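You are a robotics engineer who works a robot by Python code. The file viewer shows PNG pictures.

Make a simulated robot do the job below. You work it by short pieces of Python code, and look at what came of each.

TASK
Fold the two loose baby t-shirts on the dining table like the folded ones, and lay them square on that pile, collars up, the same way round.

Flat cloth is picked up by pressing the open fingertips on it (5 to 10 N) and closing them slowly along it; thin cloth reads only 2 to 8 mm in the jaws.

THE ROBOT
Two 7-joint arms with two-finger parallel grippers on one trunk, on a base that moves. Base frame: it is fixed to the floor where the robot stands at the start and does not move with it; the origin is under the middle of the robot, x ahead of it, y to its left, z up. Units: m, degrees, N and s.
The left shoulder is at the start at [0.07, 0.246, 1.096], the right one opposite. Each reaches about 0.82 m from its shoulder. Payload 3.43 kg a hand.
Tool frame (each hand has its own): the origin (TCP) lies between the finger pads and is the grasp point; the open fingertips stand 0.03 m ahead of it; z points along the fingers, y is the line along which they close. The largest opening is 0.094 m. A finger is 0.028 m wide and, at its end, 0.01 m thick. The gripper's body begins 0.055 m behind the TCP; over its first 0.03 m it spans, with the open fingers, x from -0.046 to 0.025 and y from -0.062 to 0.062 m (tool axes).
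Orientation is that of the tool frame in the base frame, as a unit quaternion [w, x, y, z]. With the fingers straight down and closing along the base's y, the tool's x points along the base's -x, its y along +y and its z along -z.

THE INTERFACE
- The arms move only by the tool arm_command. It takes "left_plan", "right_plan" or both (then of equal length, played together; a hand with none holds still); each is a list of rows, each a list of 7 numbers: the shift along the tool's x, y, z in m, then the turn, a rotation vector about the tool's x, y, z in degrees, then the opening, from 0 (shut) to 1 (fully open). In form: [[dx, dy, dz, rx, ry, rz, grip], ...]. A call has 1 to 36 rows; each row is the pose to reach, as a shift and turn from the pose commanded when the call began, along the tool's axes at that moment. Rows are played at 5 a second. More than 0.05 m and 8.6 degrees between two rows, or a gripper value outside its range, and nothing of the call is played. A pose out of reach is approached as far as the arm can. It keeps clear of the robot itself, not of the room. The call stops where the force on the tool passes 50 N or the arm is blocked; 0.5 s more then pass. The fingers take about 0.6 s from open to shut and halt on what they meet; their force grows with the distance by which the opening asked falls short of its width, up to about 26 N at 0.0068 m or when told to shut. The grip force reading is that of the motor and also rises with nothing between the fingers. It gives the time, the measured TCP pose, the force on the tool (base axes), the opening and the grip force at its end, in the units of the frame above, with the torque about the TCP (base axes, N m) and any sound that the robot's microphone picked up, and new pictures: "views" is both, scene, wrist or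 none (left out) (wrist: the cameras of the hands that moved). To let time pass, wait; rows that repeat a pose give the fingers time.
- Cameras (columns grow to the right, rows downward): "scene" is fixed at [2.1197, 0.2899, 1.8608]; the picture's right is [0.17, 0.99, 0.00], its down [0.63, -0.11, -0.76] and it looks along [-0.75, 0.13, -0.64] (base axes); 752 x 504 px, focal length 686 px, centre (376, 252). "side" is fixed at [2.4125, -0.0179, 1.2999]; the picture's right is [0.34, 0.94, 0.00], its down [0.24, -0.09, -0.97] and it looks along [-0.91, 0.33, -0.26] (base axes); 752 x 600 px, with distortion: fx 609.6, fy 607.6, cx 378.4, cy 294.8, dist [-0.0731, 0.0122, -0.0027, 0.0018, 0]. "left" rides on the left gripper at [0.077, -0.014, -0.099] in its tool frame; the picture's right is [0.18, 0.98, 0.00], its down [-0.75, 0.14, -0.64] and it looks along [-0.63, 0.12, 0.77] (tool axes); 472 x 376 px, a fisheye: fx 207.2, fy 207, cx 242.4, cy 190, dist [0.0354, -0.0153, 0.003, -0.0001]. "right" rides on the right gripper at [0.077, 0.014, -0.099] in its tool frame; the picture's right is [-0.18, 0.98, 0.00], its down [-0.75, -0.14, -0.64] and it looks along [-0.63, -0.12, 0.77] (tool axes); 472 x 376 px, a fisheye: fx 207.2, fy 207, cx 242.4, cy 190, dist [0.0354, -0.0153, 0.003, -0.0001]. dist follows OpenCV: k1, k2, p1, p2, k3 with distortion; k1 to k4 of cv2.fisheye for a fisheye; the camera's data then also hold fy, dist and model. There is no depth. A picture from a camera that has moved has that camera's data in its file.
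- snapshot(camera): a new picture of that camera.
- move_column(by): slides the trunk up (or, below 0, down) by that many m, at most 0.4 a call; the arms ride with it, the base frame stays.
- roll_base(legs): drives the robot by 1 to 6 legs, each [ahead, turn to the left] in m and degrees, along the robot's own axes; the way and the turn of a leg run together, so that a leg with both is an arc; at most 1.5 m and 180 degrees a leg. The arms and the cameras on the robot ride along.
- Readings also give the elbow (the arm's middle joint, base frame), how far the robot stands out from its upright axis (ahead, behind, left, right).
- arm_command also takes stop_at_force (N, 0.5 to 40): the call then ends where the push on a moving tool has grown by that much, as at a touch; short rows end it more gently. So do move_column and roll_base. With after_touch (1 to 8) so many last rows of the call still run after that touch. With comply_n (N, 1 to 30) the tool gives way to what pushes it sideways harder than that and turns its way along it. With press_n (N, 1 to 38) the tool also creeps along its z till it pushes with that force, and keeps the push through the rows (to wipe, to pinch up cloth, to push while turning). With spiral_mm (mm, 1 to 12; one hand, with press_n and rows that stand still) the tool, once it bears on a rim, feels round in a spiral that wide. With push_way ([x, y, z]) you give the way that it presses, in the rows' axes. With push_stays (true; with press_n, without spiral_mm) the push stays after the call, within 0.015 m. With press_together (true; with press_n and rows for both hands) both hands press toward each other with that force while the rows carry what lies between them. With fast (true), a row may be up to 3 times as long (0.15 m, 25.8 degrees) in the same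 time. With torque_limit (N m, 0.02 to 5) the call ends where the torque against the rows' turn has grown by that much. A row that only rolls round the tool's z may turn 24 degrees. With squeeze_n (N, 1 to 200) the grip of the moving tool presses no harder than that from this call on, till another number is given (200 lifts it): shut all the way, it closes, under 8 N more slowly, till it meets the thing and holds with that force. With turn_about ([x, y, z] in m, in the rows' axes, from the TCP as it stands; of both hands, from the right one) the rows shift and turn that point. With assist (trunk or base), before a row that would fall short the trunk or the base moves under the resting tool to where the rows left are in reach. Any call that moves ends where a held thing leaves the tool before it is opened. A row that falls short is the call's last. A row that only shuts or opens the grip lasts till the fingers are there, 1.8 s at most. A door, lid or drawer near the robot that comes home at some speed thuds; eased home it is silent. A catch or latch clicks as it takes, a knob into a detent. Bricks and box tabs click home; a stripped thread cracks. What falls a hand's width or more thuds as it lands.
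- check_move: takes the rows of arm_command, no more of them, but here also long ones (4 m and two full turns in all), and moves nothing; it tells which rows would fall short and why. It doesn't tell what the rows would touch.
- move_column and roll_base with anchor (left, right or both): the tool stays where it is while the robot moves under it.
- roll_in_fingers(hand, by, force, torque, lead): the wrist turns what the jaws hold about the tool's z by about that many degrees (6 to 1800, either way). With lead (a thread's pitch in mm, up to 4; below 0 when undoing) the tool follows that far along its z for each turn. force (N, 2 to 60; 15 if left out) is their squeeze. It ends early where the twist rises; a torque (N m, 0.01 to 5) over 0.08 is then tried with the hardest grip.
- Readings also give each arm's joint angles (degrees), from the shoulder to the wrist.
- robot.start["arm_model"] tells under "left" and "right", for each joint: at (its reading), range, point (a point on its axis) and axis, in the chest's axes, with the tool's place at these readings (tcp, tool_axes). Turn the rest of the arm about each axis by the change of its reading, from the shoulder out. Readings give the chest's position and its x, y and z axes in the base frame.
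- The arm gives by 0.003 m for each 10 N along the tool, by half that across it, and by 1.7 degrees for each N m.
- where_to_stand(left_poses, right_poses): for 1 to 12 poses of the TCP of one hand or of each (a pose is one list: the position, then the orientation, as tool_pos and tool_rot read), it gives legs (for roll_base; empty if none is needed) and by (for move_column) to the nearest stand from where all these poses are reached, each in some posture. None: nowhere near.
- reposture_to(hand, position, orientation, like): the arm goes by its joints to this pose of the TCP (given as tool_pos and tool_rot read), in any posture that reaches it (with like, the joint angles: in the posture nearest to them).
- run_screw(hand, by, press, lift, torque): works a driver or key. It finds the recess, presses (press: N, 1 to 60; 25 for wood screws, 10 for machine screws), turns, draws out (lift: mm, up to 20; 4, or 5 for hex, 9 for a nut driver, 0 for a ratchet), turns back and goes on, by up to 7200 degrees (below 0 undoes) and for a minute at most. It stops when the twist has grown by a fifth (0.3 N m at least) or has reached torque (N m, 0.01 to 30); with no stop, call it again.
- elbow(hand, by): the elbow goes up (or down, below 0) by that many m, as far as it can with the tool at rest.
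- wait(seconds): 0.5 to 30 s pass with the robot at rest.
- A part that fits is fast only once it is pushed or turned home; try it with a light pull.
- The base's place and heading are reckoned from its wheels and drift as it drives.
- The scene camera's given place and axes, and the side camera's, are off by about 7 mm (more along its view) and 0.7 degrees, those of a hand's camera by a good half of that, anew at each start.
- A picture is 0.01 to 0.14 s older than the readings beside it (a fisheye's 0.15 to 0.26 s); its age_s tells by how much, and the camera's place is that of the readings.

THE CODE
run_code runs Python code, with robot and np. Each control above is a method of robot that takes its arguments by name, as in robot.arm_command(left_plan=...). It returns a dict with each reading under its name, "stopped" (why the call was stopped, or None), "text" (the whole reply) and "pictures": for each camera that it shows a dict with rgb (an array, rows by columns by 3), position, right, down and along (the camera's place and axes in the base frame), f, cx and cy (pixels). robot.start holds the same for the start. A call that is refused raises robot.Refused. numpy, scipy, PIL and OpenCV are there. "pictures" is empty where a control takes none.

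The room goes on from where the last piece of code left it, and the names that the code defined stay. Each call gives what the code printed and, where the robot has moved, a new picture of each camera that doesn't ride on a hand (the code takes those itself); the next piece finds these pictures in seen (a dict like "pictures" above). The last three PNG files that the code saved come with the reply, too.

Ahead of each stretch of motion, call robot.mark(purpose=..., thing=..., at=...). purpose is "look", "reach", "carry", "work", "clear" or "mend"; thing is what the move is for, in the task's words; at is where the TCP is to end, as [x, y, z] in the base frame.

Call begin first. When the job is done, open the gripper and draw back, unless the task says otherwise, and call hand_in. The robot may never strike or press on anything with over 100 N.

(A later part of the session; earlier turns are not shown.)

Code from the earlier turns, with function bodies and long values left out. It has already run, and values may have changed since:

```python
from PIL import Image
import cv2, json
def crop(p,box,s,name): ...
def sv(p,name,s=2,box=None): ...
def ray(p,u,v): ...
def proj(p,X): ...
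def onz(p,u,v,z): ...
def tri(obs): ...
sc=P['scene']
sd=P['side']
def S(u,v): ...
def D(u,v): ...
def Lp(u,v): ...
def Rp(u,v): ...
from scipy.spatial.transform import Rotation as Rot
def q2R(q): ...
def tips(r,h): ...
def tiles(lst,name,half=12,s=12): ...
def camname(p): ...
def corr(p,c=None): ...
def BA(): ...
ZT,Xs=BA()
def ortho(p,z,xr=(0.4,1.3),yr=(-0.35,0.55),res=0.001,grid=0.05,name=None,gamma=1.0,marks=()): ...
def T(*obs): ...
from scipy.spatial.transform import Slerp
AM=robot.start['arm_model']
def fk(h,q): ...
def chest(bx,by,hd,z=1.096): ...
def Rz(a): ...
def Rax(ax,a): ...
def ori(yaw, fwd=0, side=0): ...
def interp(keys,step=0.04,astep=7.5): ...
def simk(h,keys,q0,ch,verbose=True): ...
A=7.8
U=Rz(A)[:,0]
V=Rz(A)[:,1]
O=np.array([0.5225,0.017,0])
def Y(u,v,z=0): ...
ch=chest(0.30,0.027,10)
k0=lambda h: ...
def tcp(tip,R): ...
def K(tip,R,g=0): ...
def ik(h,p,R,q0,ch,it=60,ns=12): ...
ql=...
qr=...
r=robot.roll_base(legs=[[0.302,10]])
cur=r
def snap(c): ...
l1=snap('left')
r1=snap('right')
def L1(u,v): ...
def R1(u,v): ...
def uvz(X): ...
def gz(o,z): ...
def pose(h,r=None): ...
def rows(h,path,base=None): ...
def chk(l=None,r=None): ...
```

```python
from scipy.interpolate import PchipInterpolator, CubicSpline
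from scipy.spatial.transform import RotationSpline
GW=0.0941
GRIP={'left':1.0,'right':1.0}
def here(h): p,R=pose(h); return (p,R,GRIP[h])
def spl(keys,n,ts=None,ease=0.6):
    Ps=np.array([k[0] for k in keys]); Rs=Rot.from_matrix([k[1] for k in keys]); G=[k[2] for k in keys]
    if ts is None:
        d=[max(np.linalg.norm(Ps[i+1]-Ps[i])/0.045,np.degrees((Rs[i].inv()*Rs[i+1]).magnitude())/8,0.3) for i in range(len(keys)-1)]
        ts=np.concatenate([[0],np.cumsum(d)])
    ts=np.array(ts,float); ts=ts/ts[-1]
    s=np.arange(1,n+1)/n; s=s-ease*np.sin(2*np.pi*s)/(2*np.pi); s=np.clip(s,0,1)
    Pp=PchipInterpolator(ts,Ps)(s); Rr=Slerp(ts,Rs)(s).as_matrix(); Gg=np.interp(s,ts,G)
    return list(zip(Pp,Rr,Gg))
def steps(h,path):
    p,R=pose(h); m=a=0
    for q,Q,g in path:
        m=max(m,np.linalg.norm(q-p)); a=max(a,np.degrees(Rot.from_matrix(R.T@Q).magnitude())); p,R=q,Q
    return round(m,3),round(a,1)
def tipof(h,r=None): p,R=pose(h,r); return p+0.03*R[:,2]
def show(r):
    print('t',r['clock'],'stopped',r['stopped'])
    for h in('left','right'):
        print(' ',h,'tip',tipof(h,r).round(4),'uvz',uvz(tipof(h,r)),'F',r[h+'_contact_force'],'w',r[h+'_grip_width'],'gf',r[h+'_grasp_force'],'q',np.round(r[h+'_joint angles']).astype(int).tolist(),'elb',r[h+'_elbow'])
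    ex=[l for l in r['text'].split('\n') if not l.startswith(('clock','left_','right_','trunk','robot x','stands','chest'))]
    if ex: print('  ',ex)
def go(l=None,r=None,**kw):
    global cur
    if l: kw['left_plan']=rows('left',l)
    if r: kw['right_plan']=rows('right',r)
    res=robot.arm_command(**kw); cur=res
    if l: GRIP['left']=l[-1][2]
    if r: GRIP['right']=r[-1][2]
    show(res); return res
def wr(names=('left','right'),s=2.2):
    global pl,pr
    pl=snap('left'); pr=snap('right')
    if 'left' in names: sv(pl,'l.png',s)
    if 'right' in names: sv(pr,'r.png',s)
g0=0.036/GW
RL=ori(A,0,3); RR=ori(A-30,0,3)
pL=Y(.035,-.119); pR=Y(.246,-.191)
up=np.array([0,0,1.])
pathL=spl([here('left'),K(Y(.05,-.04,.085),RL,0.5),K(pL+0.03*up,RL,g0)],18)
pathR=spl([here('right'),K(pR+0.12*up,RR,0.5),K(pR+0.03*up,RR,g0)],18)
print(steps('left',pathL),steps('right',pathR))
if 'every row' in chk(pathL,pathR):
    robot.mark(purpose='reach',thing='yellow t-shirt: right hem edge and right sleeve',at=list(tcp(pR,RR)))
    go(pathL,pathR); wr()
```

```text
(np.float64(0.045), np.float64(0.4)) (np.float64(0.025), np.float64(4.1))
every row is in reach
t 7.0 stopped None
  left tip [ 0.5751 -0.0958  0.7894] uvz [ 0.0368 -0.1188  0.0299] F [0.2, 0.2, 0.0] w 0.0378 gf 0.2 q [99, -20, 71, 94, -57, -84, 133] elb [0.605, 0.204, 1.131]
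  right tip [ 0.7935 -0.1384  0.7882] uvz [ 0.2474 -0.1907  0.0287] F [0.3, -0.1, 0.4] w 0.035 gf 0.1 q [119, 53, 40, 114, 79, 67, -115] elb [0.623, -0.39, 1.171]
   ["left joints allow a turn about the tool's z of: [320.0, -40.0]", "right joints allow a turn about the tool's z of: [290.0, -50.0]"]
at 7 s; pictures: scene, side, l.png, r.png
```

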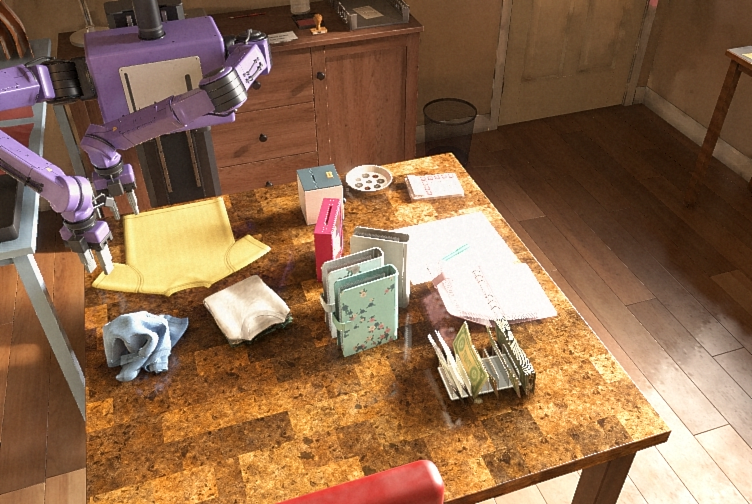

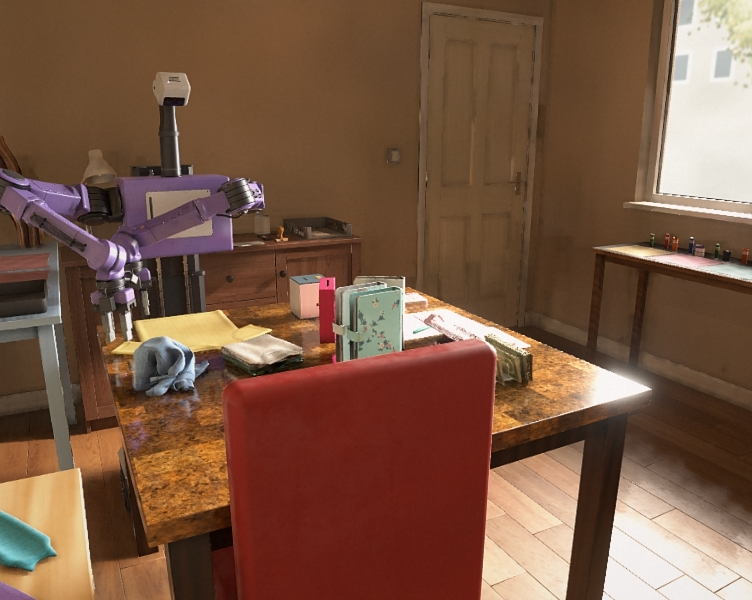

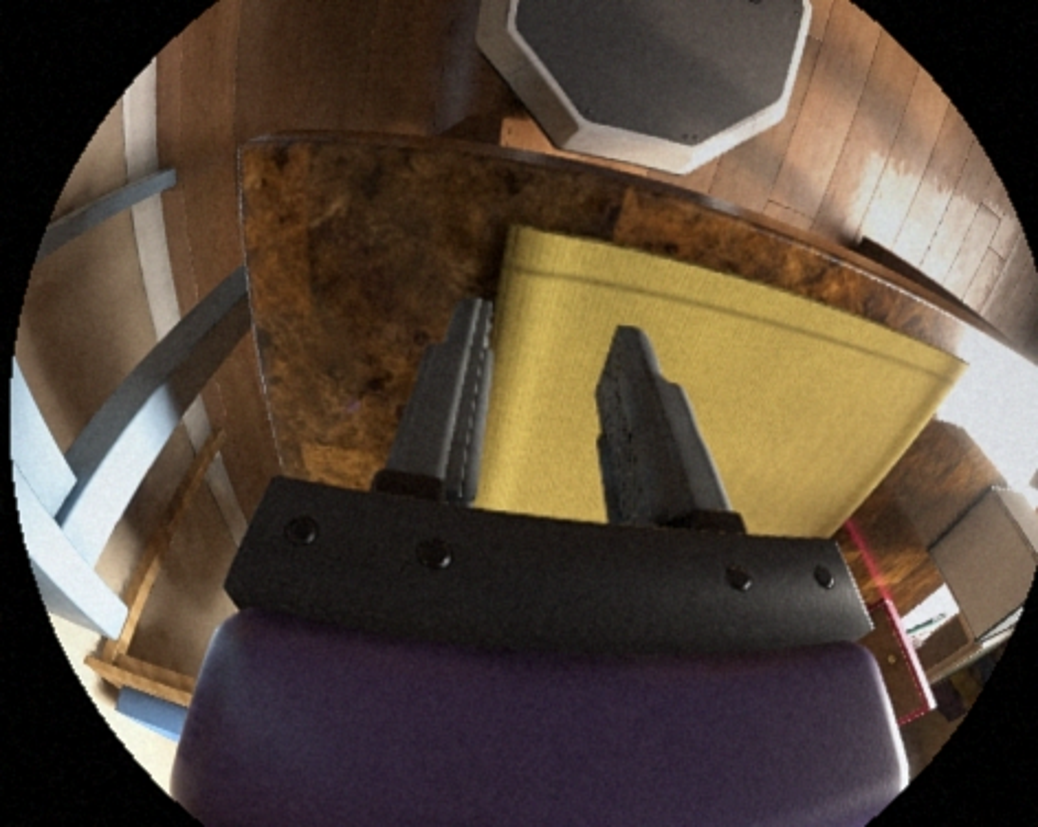

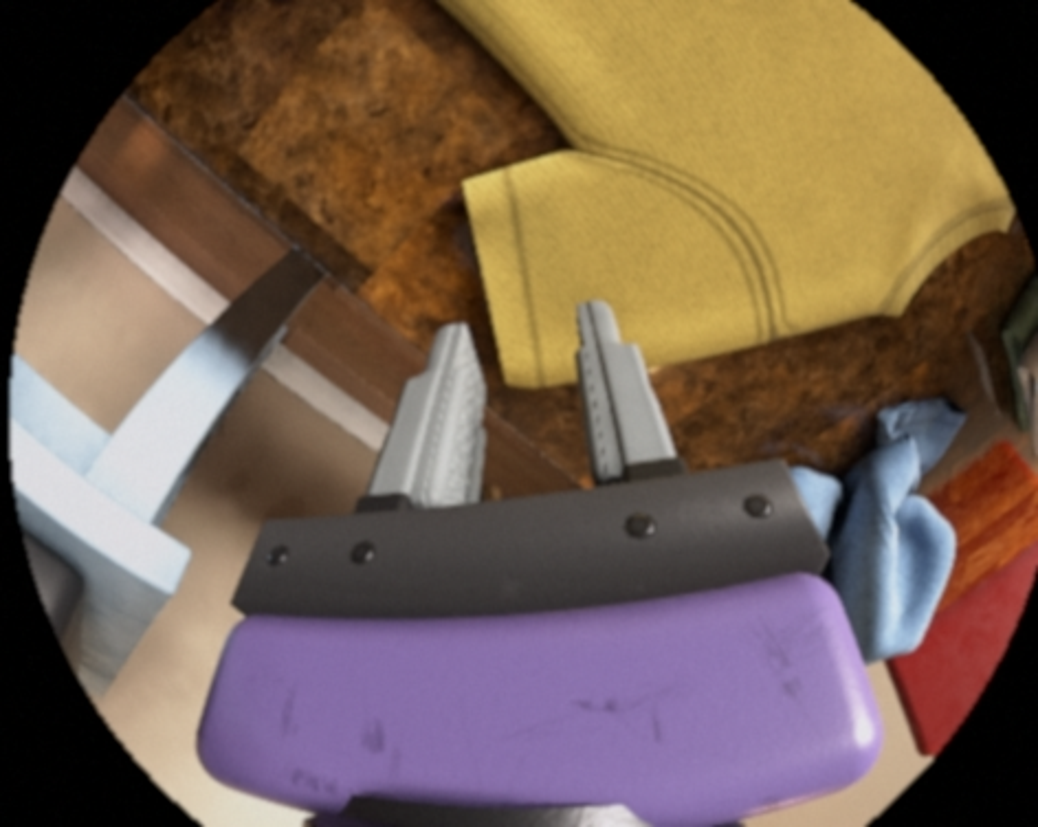

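```python
def PL(u,v,s=2.2): return (pl,u/s,v/s)
def PR(u,v,s=2.2): return (pr,u/s,v/s)
for n,o in [('hemR',PL(510,224)),('edge',PL(478,490)),('hemL',PL(968,365)),('tablecorner',PL(240,145)),('cufftop',PR(505,385)),('cuffbot',PR(462,181)),('pit',PR(574,149)),('collarR',PR(900,317))]:
    print(n,uvz(gz(o,ZT+0.004)),uvz(gz(o,ZT)))
print(uvz(T(PL(510,224),R1(568,6),S(212,186))[0]),uvz(T(PR(505,385),R1(526,335),S(87,463))[0]),uvz(T(PR(462,181),R1(558,247),S(158,368))[0]))
# fingertip projections
for h,p in(('left',pl),('right',pr)):
    P0,R0=pose(h);w=cur[h+'_grip_width']/2
    print(h,[ (proj(corr(p),P0+R0@np.array([x,y,0.03]))*2.2).round() for x in(0.007,) for y in(-w-0.008,-w,w,w+0.008)])
```

```text
hemR [ 0.0021 -0.1345  0.004 ] [ 0.0032 -0.1342  0.    ]
edge [ 0.1393 -0.1291  0.004 ] [ 0.1439 -0.1287  0.    ]
hemL [0.0057 0.1456 0.004 ] [0.0069 0.153  0.    ]
tablecorner [-0.0195 -0.2336  0.004 ] [-0.019  -0.2359  0.    ]
cufftop [ 0.263  -0.2183  0.004 ] [ 0.2651 -0.2202  0.    ]
cuffbot [ 0.1912 -0.1724  0.004 ] [ 0.1915 -0.1731  0.    ]
pit [ 0.2074 -0.1375  0.004 ] [ 0.208  -0.1374  0.    ]
collarR [ 0.358  -0.0473  0.004 ] [ 0.3625 -0.0449  0.    ]
[ 1.000e-04 -1.349e-01  6.200e-03] [ 0.2622 -0.2183  0.0047] [ 0.189  -0.1739  0.0072]
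left [array([462., 322.]), array([486., 326.]), array([599., 344.]), array([622., 349.])]
right [array([456., 350.]), array([478., 346.]), array([582., 329.]), array([606., 326.])]
at 7 s; pictures: none, as the robot has not moved
```

```python
def pinch_rows(h,w0,sgn,nstill=4,n=6,tilt_back=0.0,k=0.5):
    # sgn: +1 if the finger that stays put is on the tool's +y side
    p,R=pose(h); y=R[:,1].copy(); y[2]=0; y/=np.linalg.norm(y)
    out=[(p,R,w0/GW)]*nstill
    ws=list(np.linspace(w0,0.012,n)[1:])+[0.0,0.0]
    for w in ws:
        out.append((p+sgn*y*k*(w0-max(w,0.005)),R,w/GW))
    return out
robot.mark(purpose='reach',thing='yellow t-shirt: right hem edge and right sleeve',at=list(tcp(pR,RR)))
pL=Y(.035,-.1185); pR=Y(.245,-.190)
go(spl([here('left'),K(pL+0.007*up,RL,g0)],3),spl([here('right'),K(pR+0.007*up,RR,g0)],3))
go(pinch_rows('left',0.036,1),pinch_rows('right',0.036,1),press_n=6); wr()
```

```text
t 8.2 stopped None
  left tip [ 0.5728 -0.096   0.7664] uvz [ 0.0345 -0.1187  0.0069] F [-0.1, -0.1, 0.0] w 0.0378 gf 0.1 q [97, -21, 68, 93, -60, -81, 132] elb [0.604, 0.199, 1.121]
  right tip [ 0.7905 -0.1384  0.7666] uvz [ 0.2444 -0.1903  0.0071] F [0.1, -0.2, 0.1] w 0.035 gf 0.1 q [116, 53, 40, 113, 78, 64, -114] elb [0.628, -0.388, 1.162]
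   ["left joints allow a turn about the tool's z of: [320.0, -30.0]", "right joints allow a turn about the tool's z of: [290.0, -60.0]"]
t 11.1 stopped None
  left tip [ 0.5707 -0.0807  0.7615] uvz [ 0.0345 -0.1033  0.002 ] F [0.5, -1.1, 5.8] w 0.0038 gf 9.3 q [98, -19, 67, 96, -61, -79, 132] elb [0.607, 0.211, 1.125]
  right tip [ 0.7963 -0.1226  0.7625] uvz [ 0.2523 -0.1755  0.0031] F [0.0, -2.3, 7.1] w 0.0042 gf 26.0 q [114, 49, 42, 111, 79, 63, -112] elb [0.64, -0.374, 1.161]
   ["left joints allow a turn about the tool's z of: [320.0, -40.0]", "right joints allow a turn about the tool's z of: [290.0, -60.0]"]
at 11 s; pictures: scene, side, l.png, r.png
```

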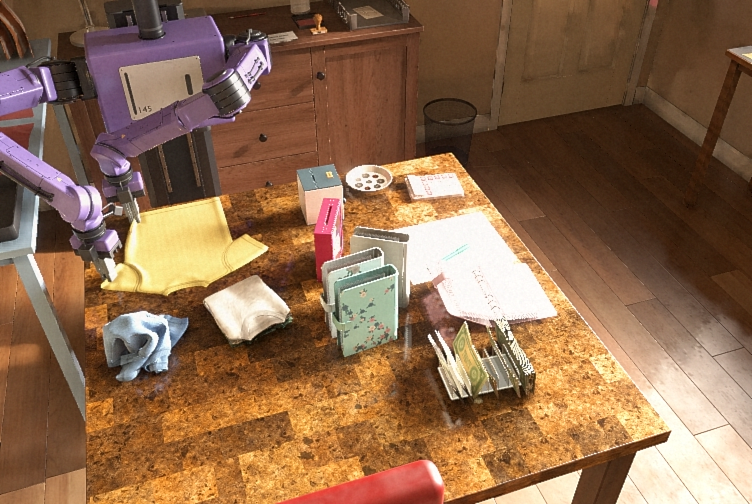

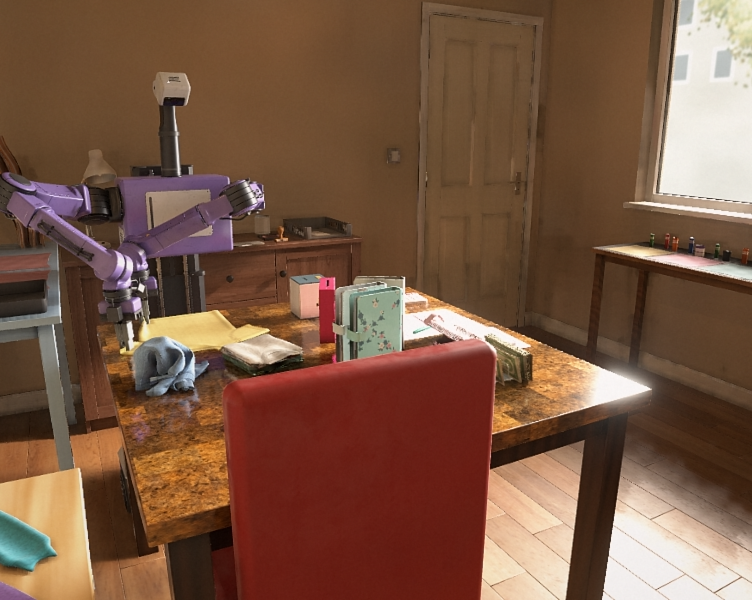

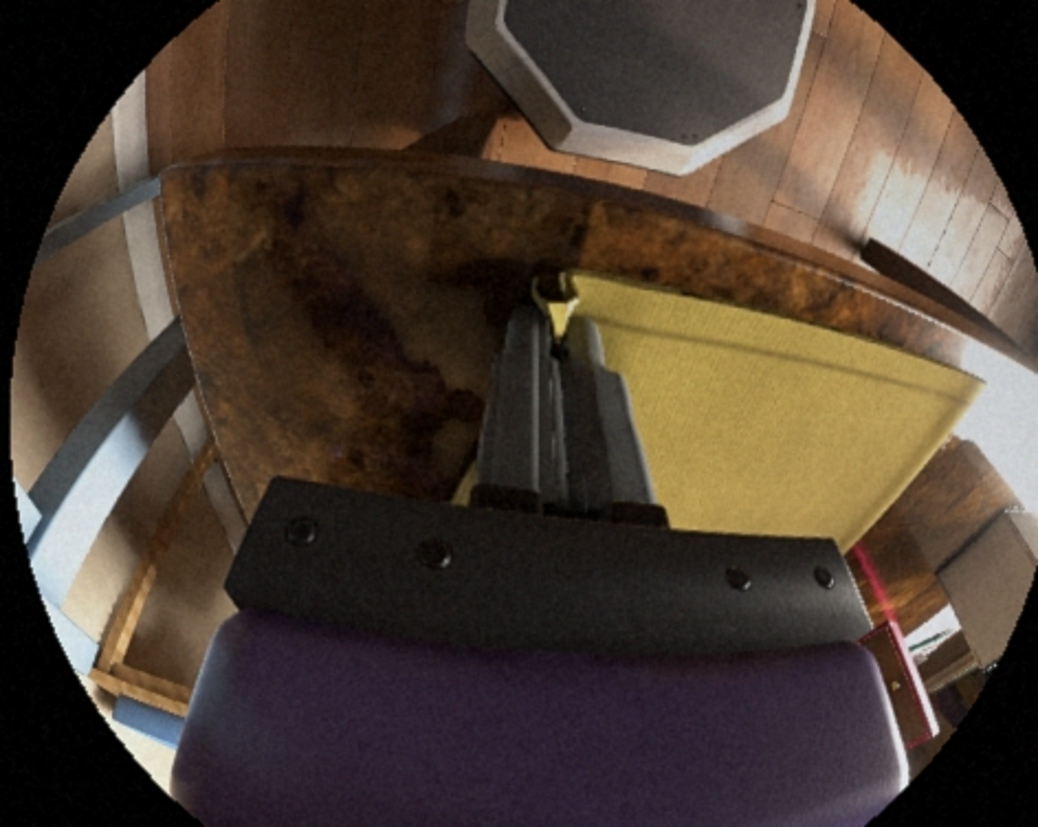

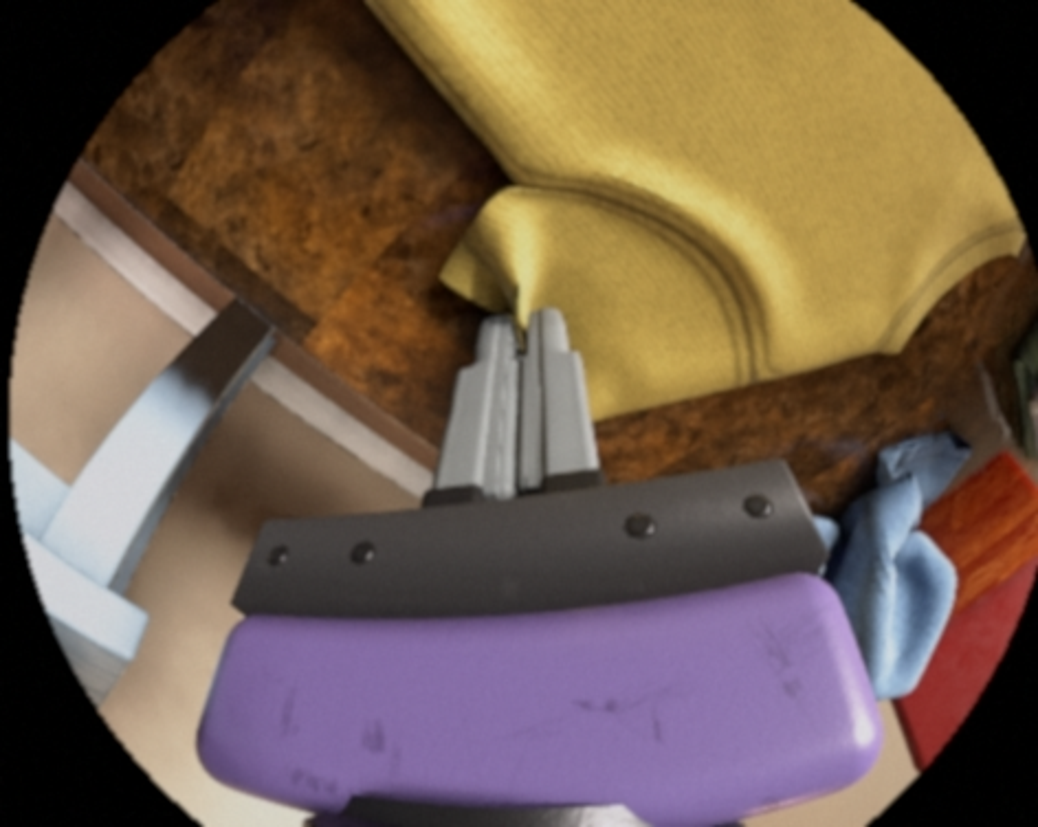

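```python
def ys(p,z=0.004,ur=(-0.06,0.42),vr=(-0.27,0.27),res=0.0005,name=None,grid=0.05,gamma=1.0,marks=()):
    # top view in the shirt's frame (O,U,V)
    p=corr(p)
    us=np.arange(ur[1],ur[0],-res); vs=np.arange(vr[1],vr[0],-res)
    Uu,Vv=np.meshgrid(us,vs,indexing='ij')
    W=O+Uu[...,None]*U+Vv[...,None]*V+np.array([0,0,ZT+z])
    uv=(proj(p,W)-0.5).astype(np.float32)
    im=cv2.remap(np.ascontiguousarray(p['rgb']),uv[...,0],uv[...,1],cv2.INTER_CUBIC)
    if gamma!=1: im=(255*(im/255.)**gamma).astype(np.uint8)
    ov=im.copy()
    gx=np.arange(np.ceil(ur[0]/grid)*grid,ur[1],grid); gy=np.arange(np.ceil(vr[0]/grid)*grid,vr[1],grid)
    for x in gx: r=int(round((ur[1]-x)/res)); cv2.line(ov,(0,r),(im.shape[1],r),(0,200,255),1)
    for y in gy: c=int(round((vr[1]-y)/res)); cv2.line(ov,(c,0),(c,im.shape[0]),(0,200,255),1)
    im=cv2.addWeighted(ov,0.35,im,0.65,0)
    for x in gx: cv2.putText(im,'%.2f'%x,(2,int(round((ur[1]-x)/res))-2),0,0.45,(255,255,255),1)
    for y in gy: cv2.putText(im,'%.2f'%y,(int(round((vr[1]-y)/res))-16,12),0,0.45,(255,255,255),1)
    for m in marks: cv2.drawMarker(im,(int(round((vr[1]-m[1])/res)),int(round((ur[1]-m[0])/res))),(255,0,0),cv2.MARKER_CROSS,12,1)
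    if name: Image.fromarray(im).save(name)
    return im
ys(seen['scene'],name='o.png',gamma=1.6)
sv(pl,'l.png',8,(200,100,320,190)); sv(pr,'r.png',8,(180,70,300,190))
```

```text
at 11 s; pictures: o.png, l.png, r.png
```

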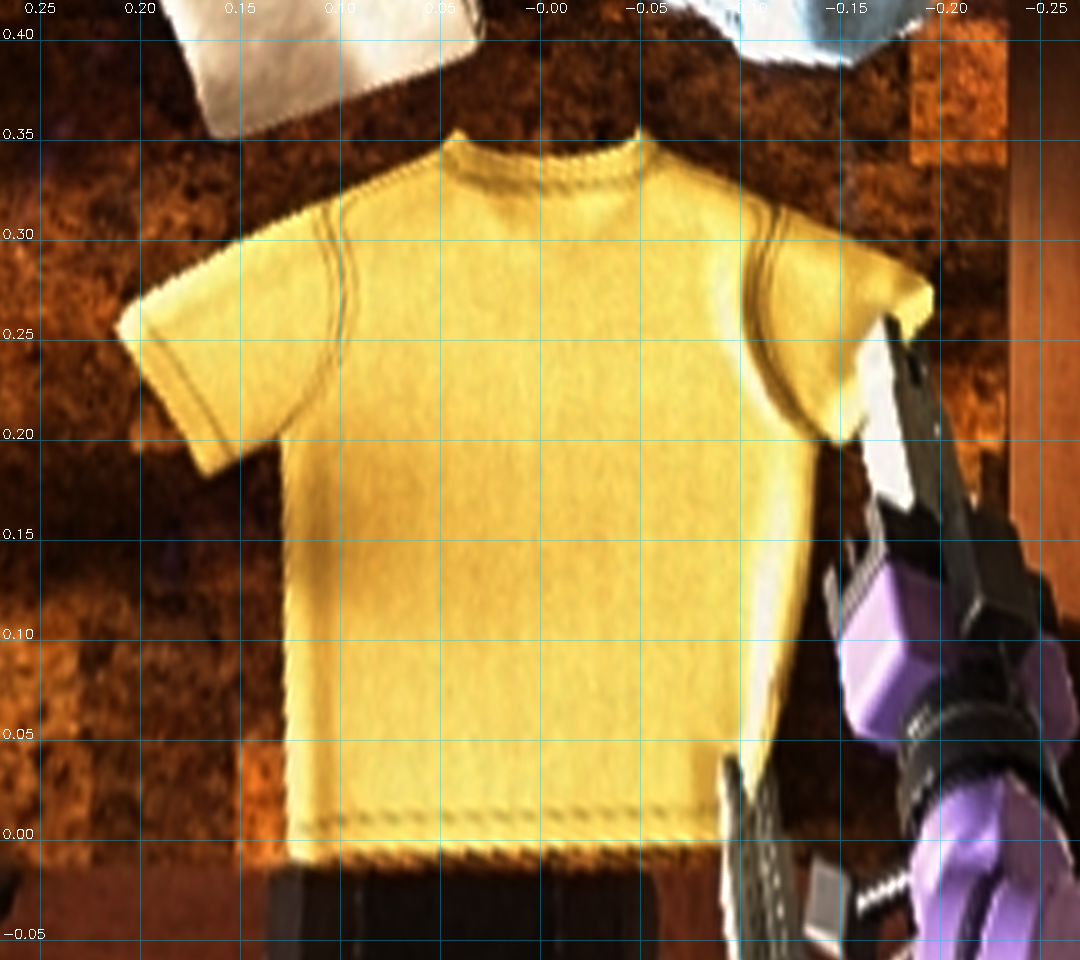

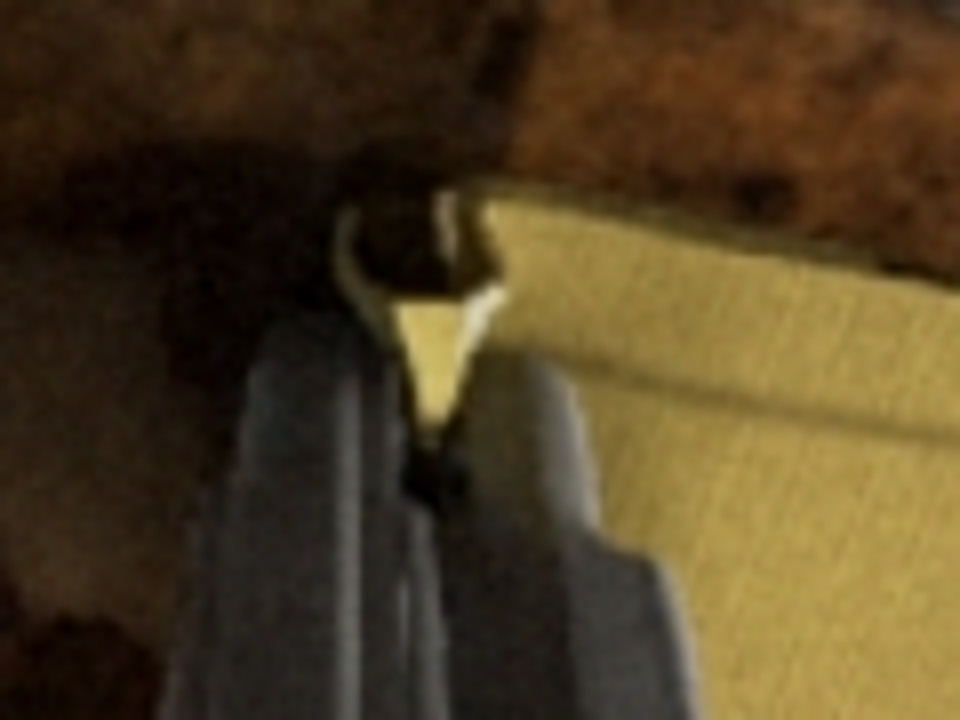

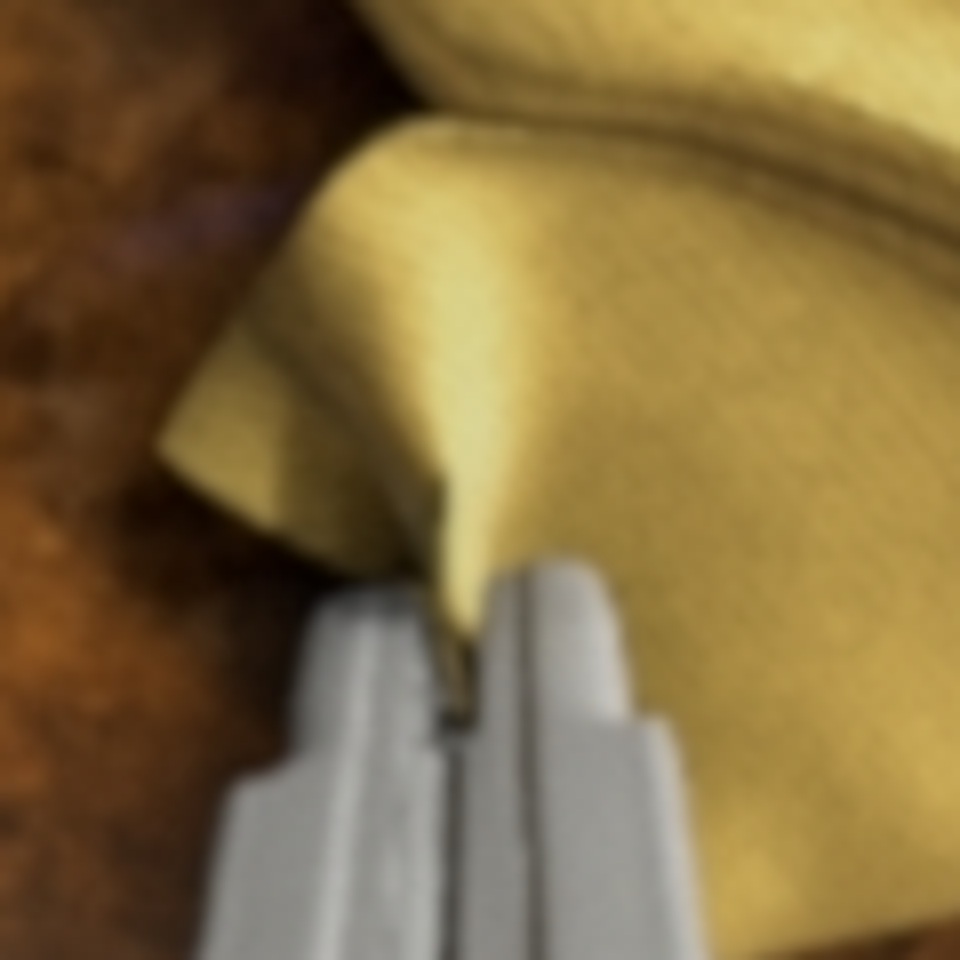

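```python
def arc(h,end,H,Rend,n,Rmid=None,g=0.0,p=1.0):
    t0=tipof(h); R0=pose(h)[1]; out=[]
    sl=Slerp([0,1],Rot.from_matrix([R0,Rend])) if Rmid is None else Slerp([0,0.5,1],Rot.from_matrix([R0,Rmid,Rend]))
    for i in range(1,n+1):
        s=i/n; s=s-0.5*np.sin(2*np.pi*s)/(2*np.pi); th=np.pi*s; f=(1-np.cos(th))/2
        t=t0*(1-f)+np.array(end)*f+up*H*np.sin(th)**p
        R=sl(min(1,s)).as_matrix(); out.append(K(t,R,g))
    return out
RLe=ori(A,0,-45); RRe=ori(A+28,0,-35)
pathL=arc('left',Y(.034,-.056,.02),0.02,RLe,18)
pathR=arc('right',Y(.250,.019,.022),0.068,RRe,18)
print(steps('left',pathL),steps('right',pathR))
if 'every row' in chk(pathL,pathR):
    robot.mark(purpose='work',thing='fold the right side of the yellow t-shirt in',at=list(pathR[-1][0]))
    go(pathL,pathR); wr()
```

```text
(np.float64(0.008), np.float64(4.0)) (np.float64(0.027), np.float64(5.7))
every row is in reach
t 15.2 stopped None
  left tip [ 0.5639 -0.0332  0.778 ] uvz [ 0.0342 -0.0554  0.0185] F [0.3, 0.4, -0.7] w 0.0038 gf 9.0 q [81, 28, 65, 131, -128, -37, 130] elb [0.565, 0.438, 1.04]
  right tip [0.7688 0.0701 0.7787] uvz [0.2512 0.0192 0.0192] F [0.2, -0.1, 0.5] w 0.0038 gf 26.1 q [112, -12, 45, 88, 76, 90, -144] elb [0.658, -0.076, 1.182]
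   ["left joints allow a turn about the tool's z of: [350.0, -70.0]", "right joints allow a turn about the tool's z of: [360.0, -20.0]"]
at 15 s; pictures: scene, side, l.png, r.png
```

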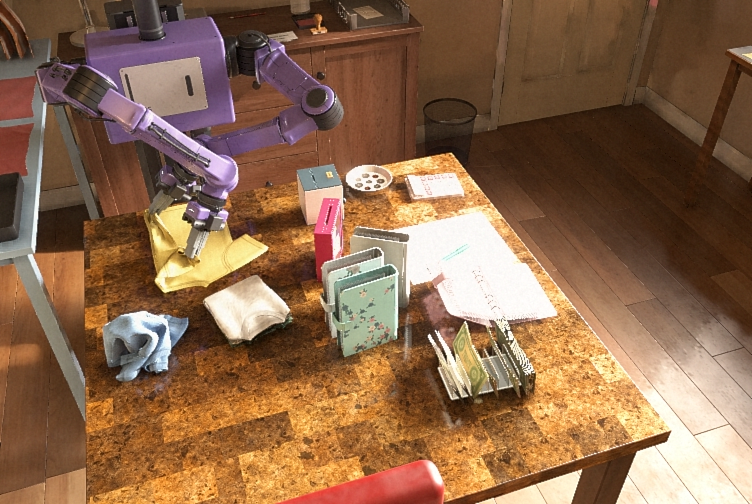

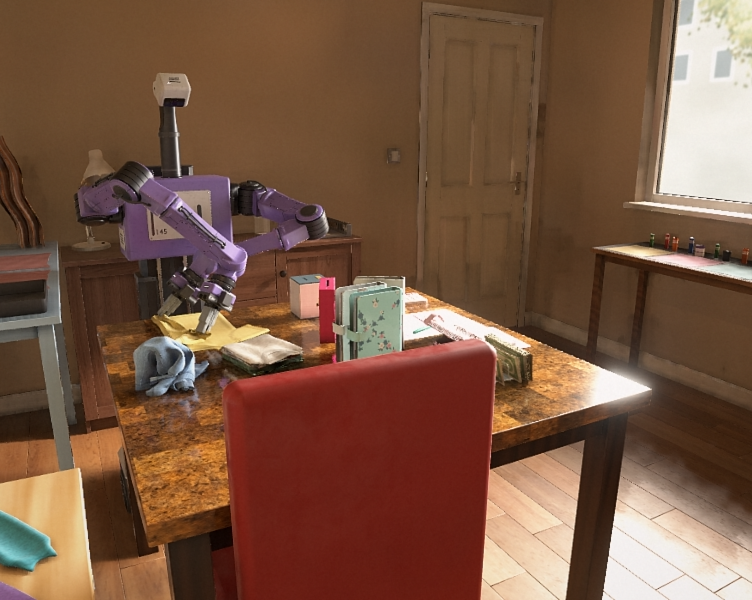

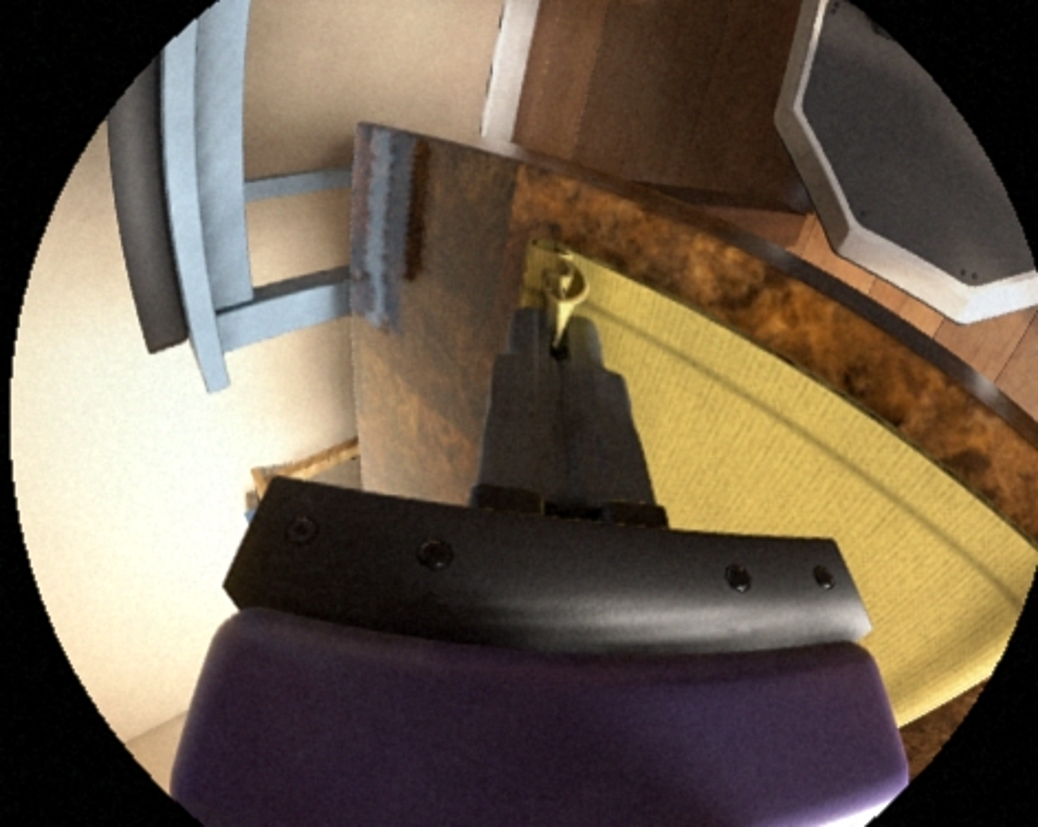

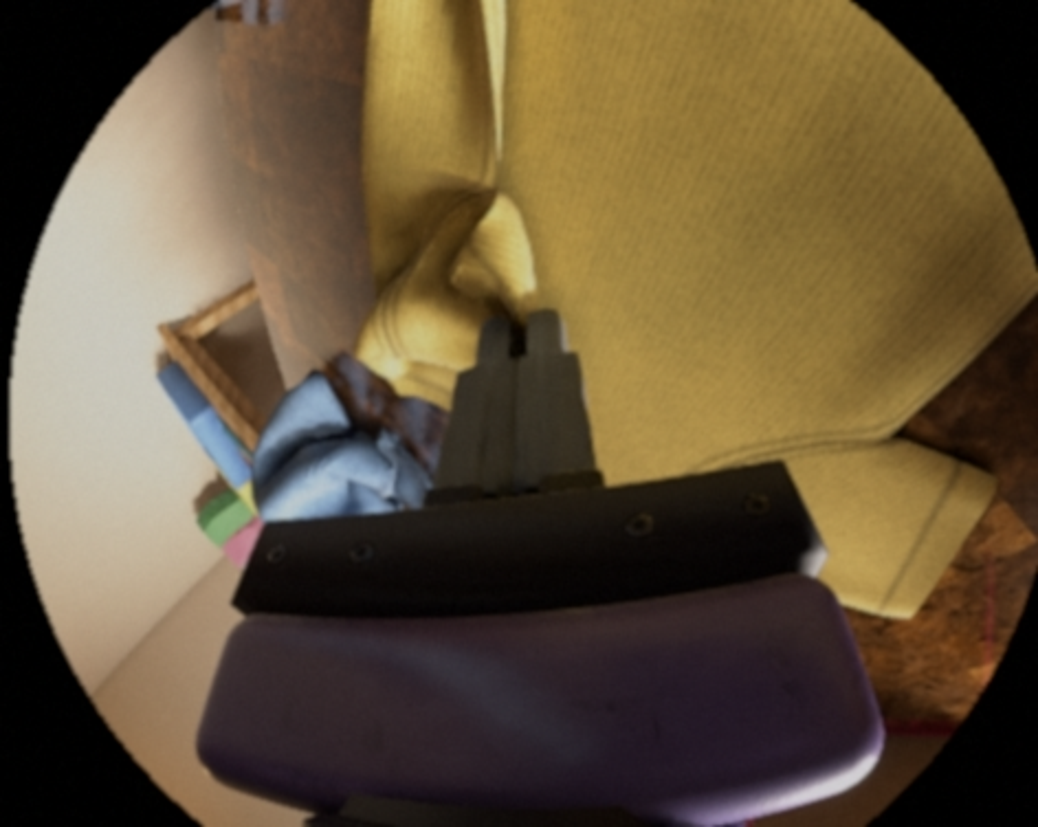

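```python
ys(seen['scene'],name='o.png',gamma=1.6,z=0.006)
sv(seen['scene'],'a.png',8,(130,190,280,300)); sv(seen['side'],'b.png',9,(140,290,280,365))
for n,o in [('foldhem',PL(528,242)),('fold',PL(520,305)),('foldR',PR(365,220)),('foldR2',PR(372,20)),('cuffL',PR(997,478)),('pitL',PR(893,437))]: print(n,uvz(gz(o,ZT+0.006)))
```

```text
foldhem [ 0.005  -0.0803  0.006 ]
fold [ 0.0294 -0.0784  0.006 ]
foldR [ 0.2524 -0.0822  0.006 ]
foldR2 [ 0.165 -0.082  0.006]
cuffL [0.1875 0.1597 0.006 ]
pitL [0.2025 0.1251 0.006 ]
at 15 s; pictures: o.png, a.png, b.png
```

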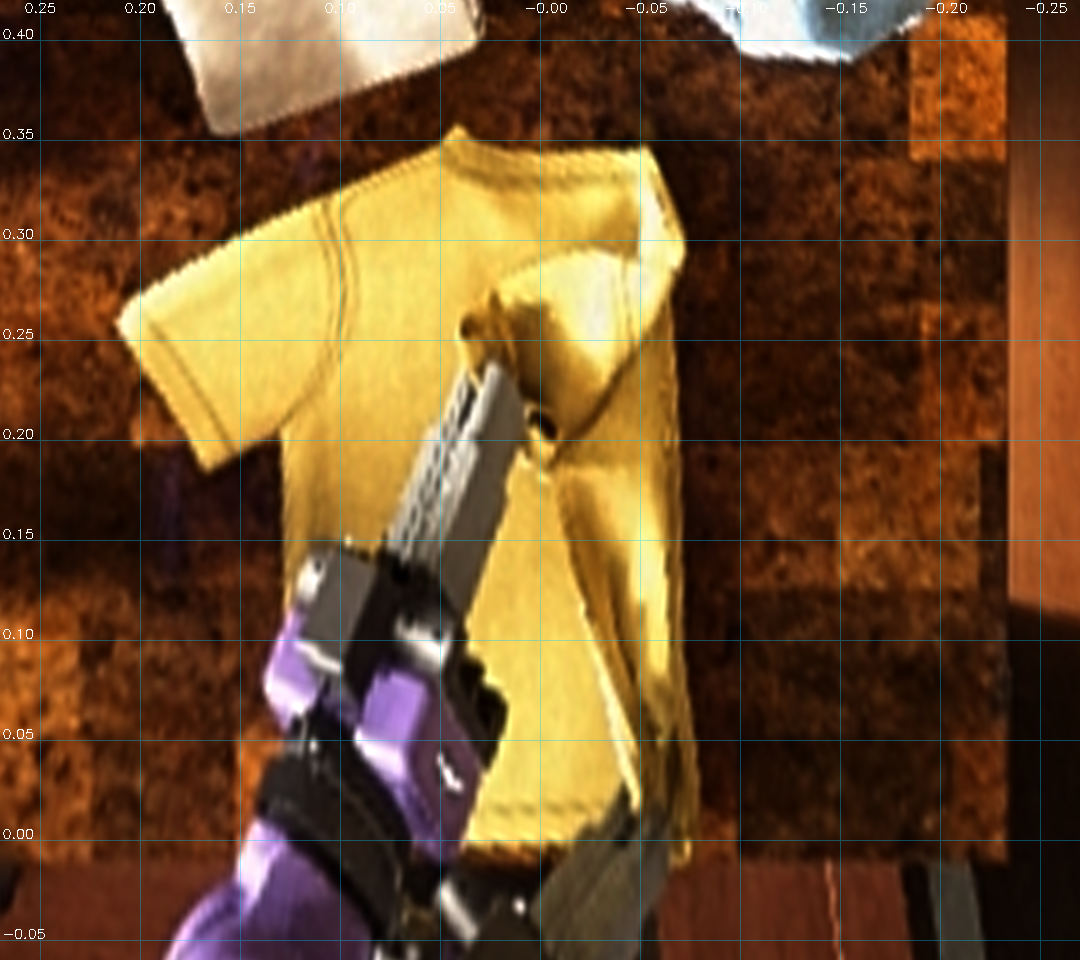

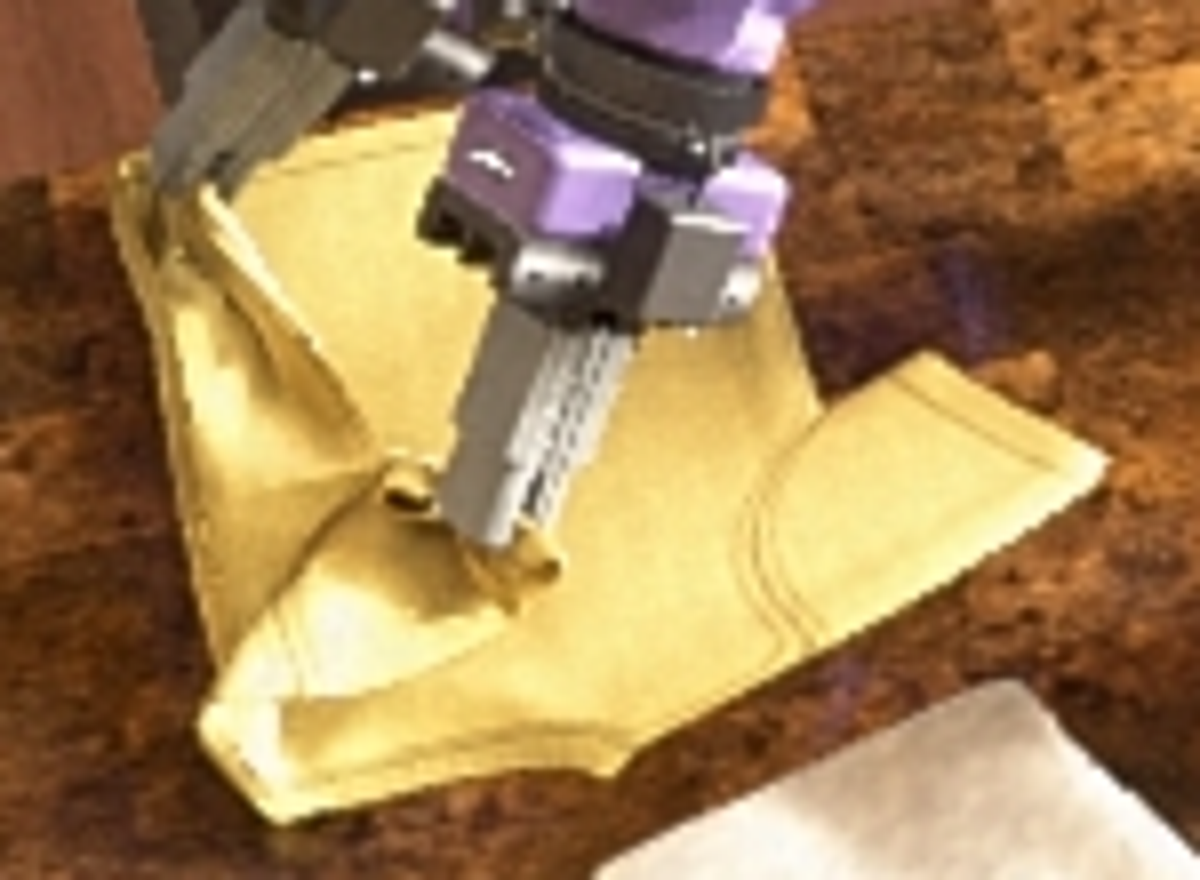

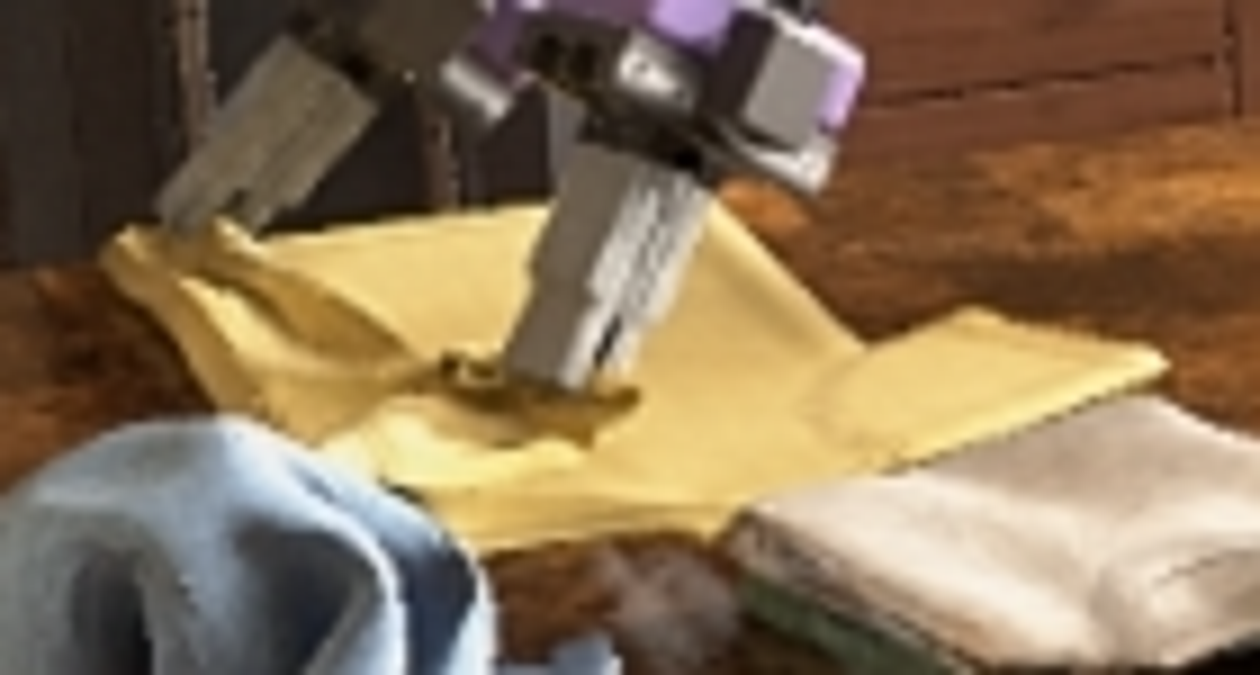

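```python
def release(h,w,d,extra=np.zeros(3),n=4,nopen=2):
    p,R=pose(h); g=w/GW
    out=[(p,R,g*(i+1)/nopen) for i in range(nopen)]+[(p,R,g)]
    for i in range(1,n+1):
        s=(i/n)**1.3; out.append((p-R[:,2]*d*s+np.array(extra)*s,R,g))
    return out
robot.mark(purpose='clear',thing='right side of the yellow t-shirt',at=list(pose('right')[0]+0.04*V+0.03*up))
go(release('left',0.022,0.035,0.025*V),release('right',0.022,0.035,0.025*V)); wr()
ys(seen['scene'],name='o.png',gamma=1.6,z=0.006) if False else None
s_=snap('scene'); ys(s_,name='o.png',gamma=1.6,z=0.006);
```

```text
t 17.7 stopped None
  left tip [0.5571 0.0159 0.8031] uvz [ 0.0342 -0.0058  0.0436] F [-0.1, 0.7, -0.7] w 0.0217 gf 0.1 q [89, 39, 60, 140, -124, -33, 123] elb [0.534, 0.484, 1.076]
  right tip [0.7532 0.1108 0.8076] uvz [0.2413 0.0616 0.0481] F [0.4, -0.1, -0.1] w 0.022 gf 0.2 q [113, -16, 50, 83, 75, 97, -148] elb [0.648, -0.058, 1.184]
   ["left joints allow a turn about the tool's z of: [340.0, -60.0]", "right joints allow a turn about the tool's z of: [360.0, -20.0]"]
at 18 s; pictures: scene, side, l.png, r.png, o.png
```

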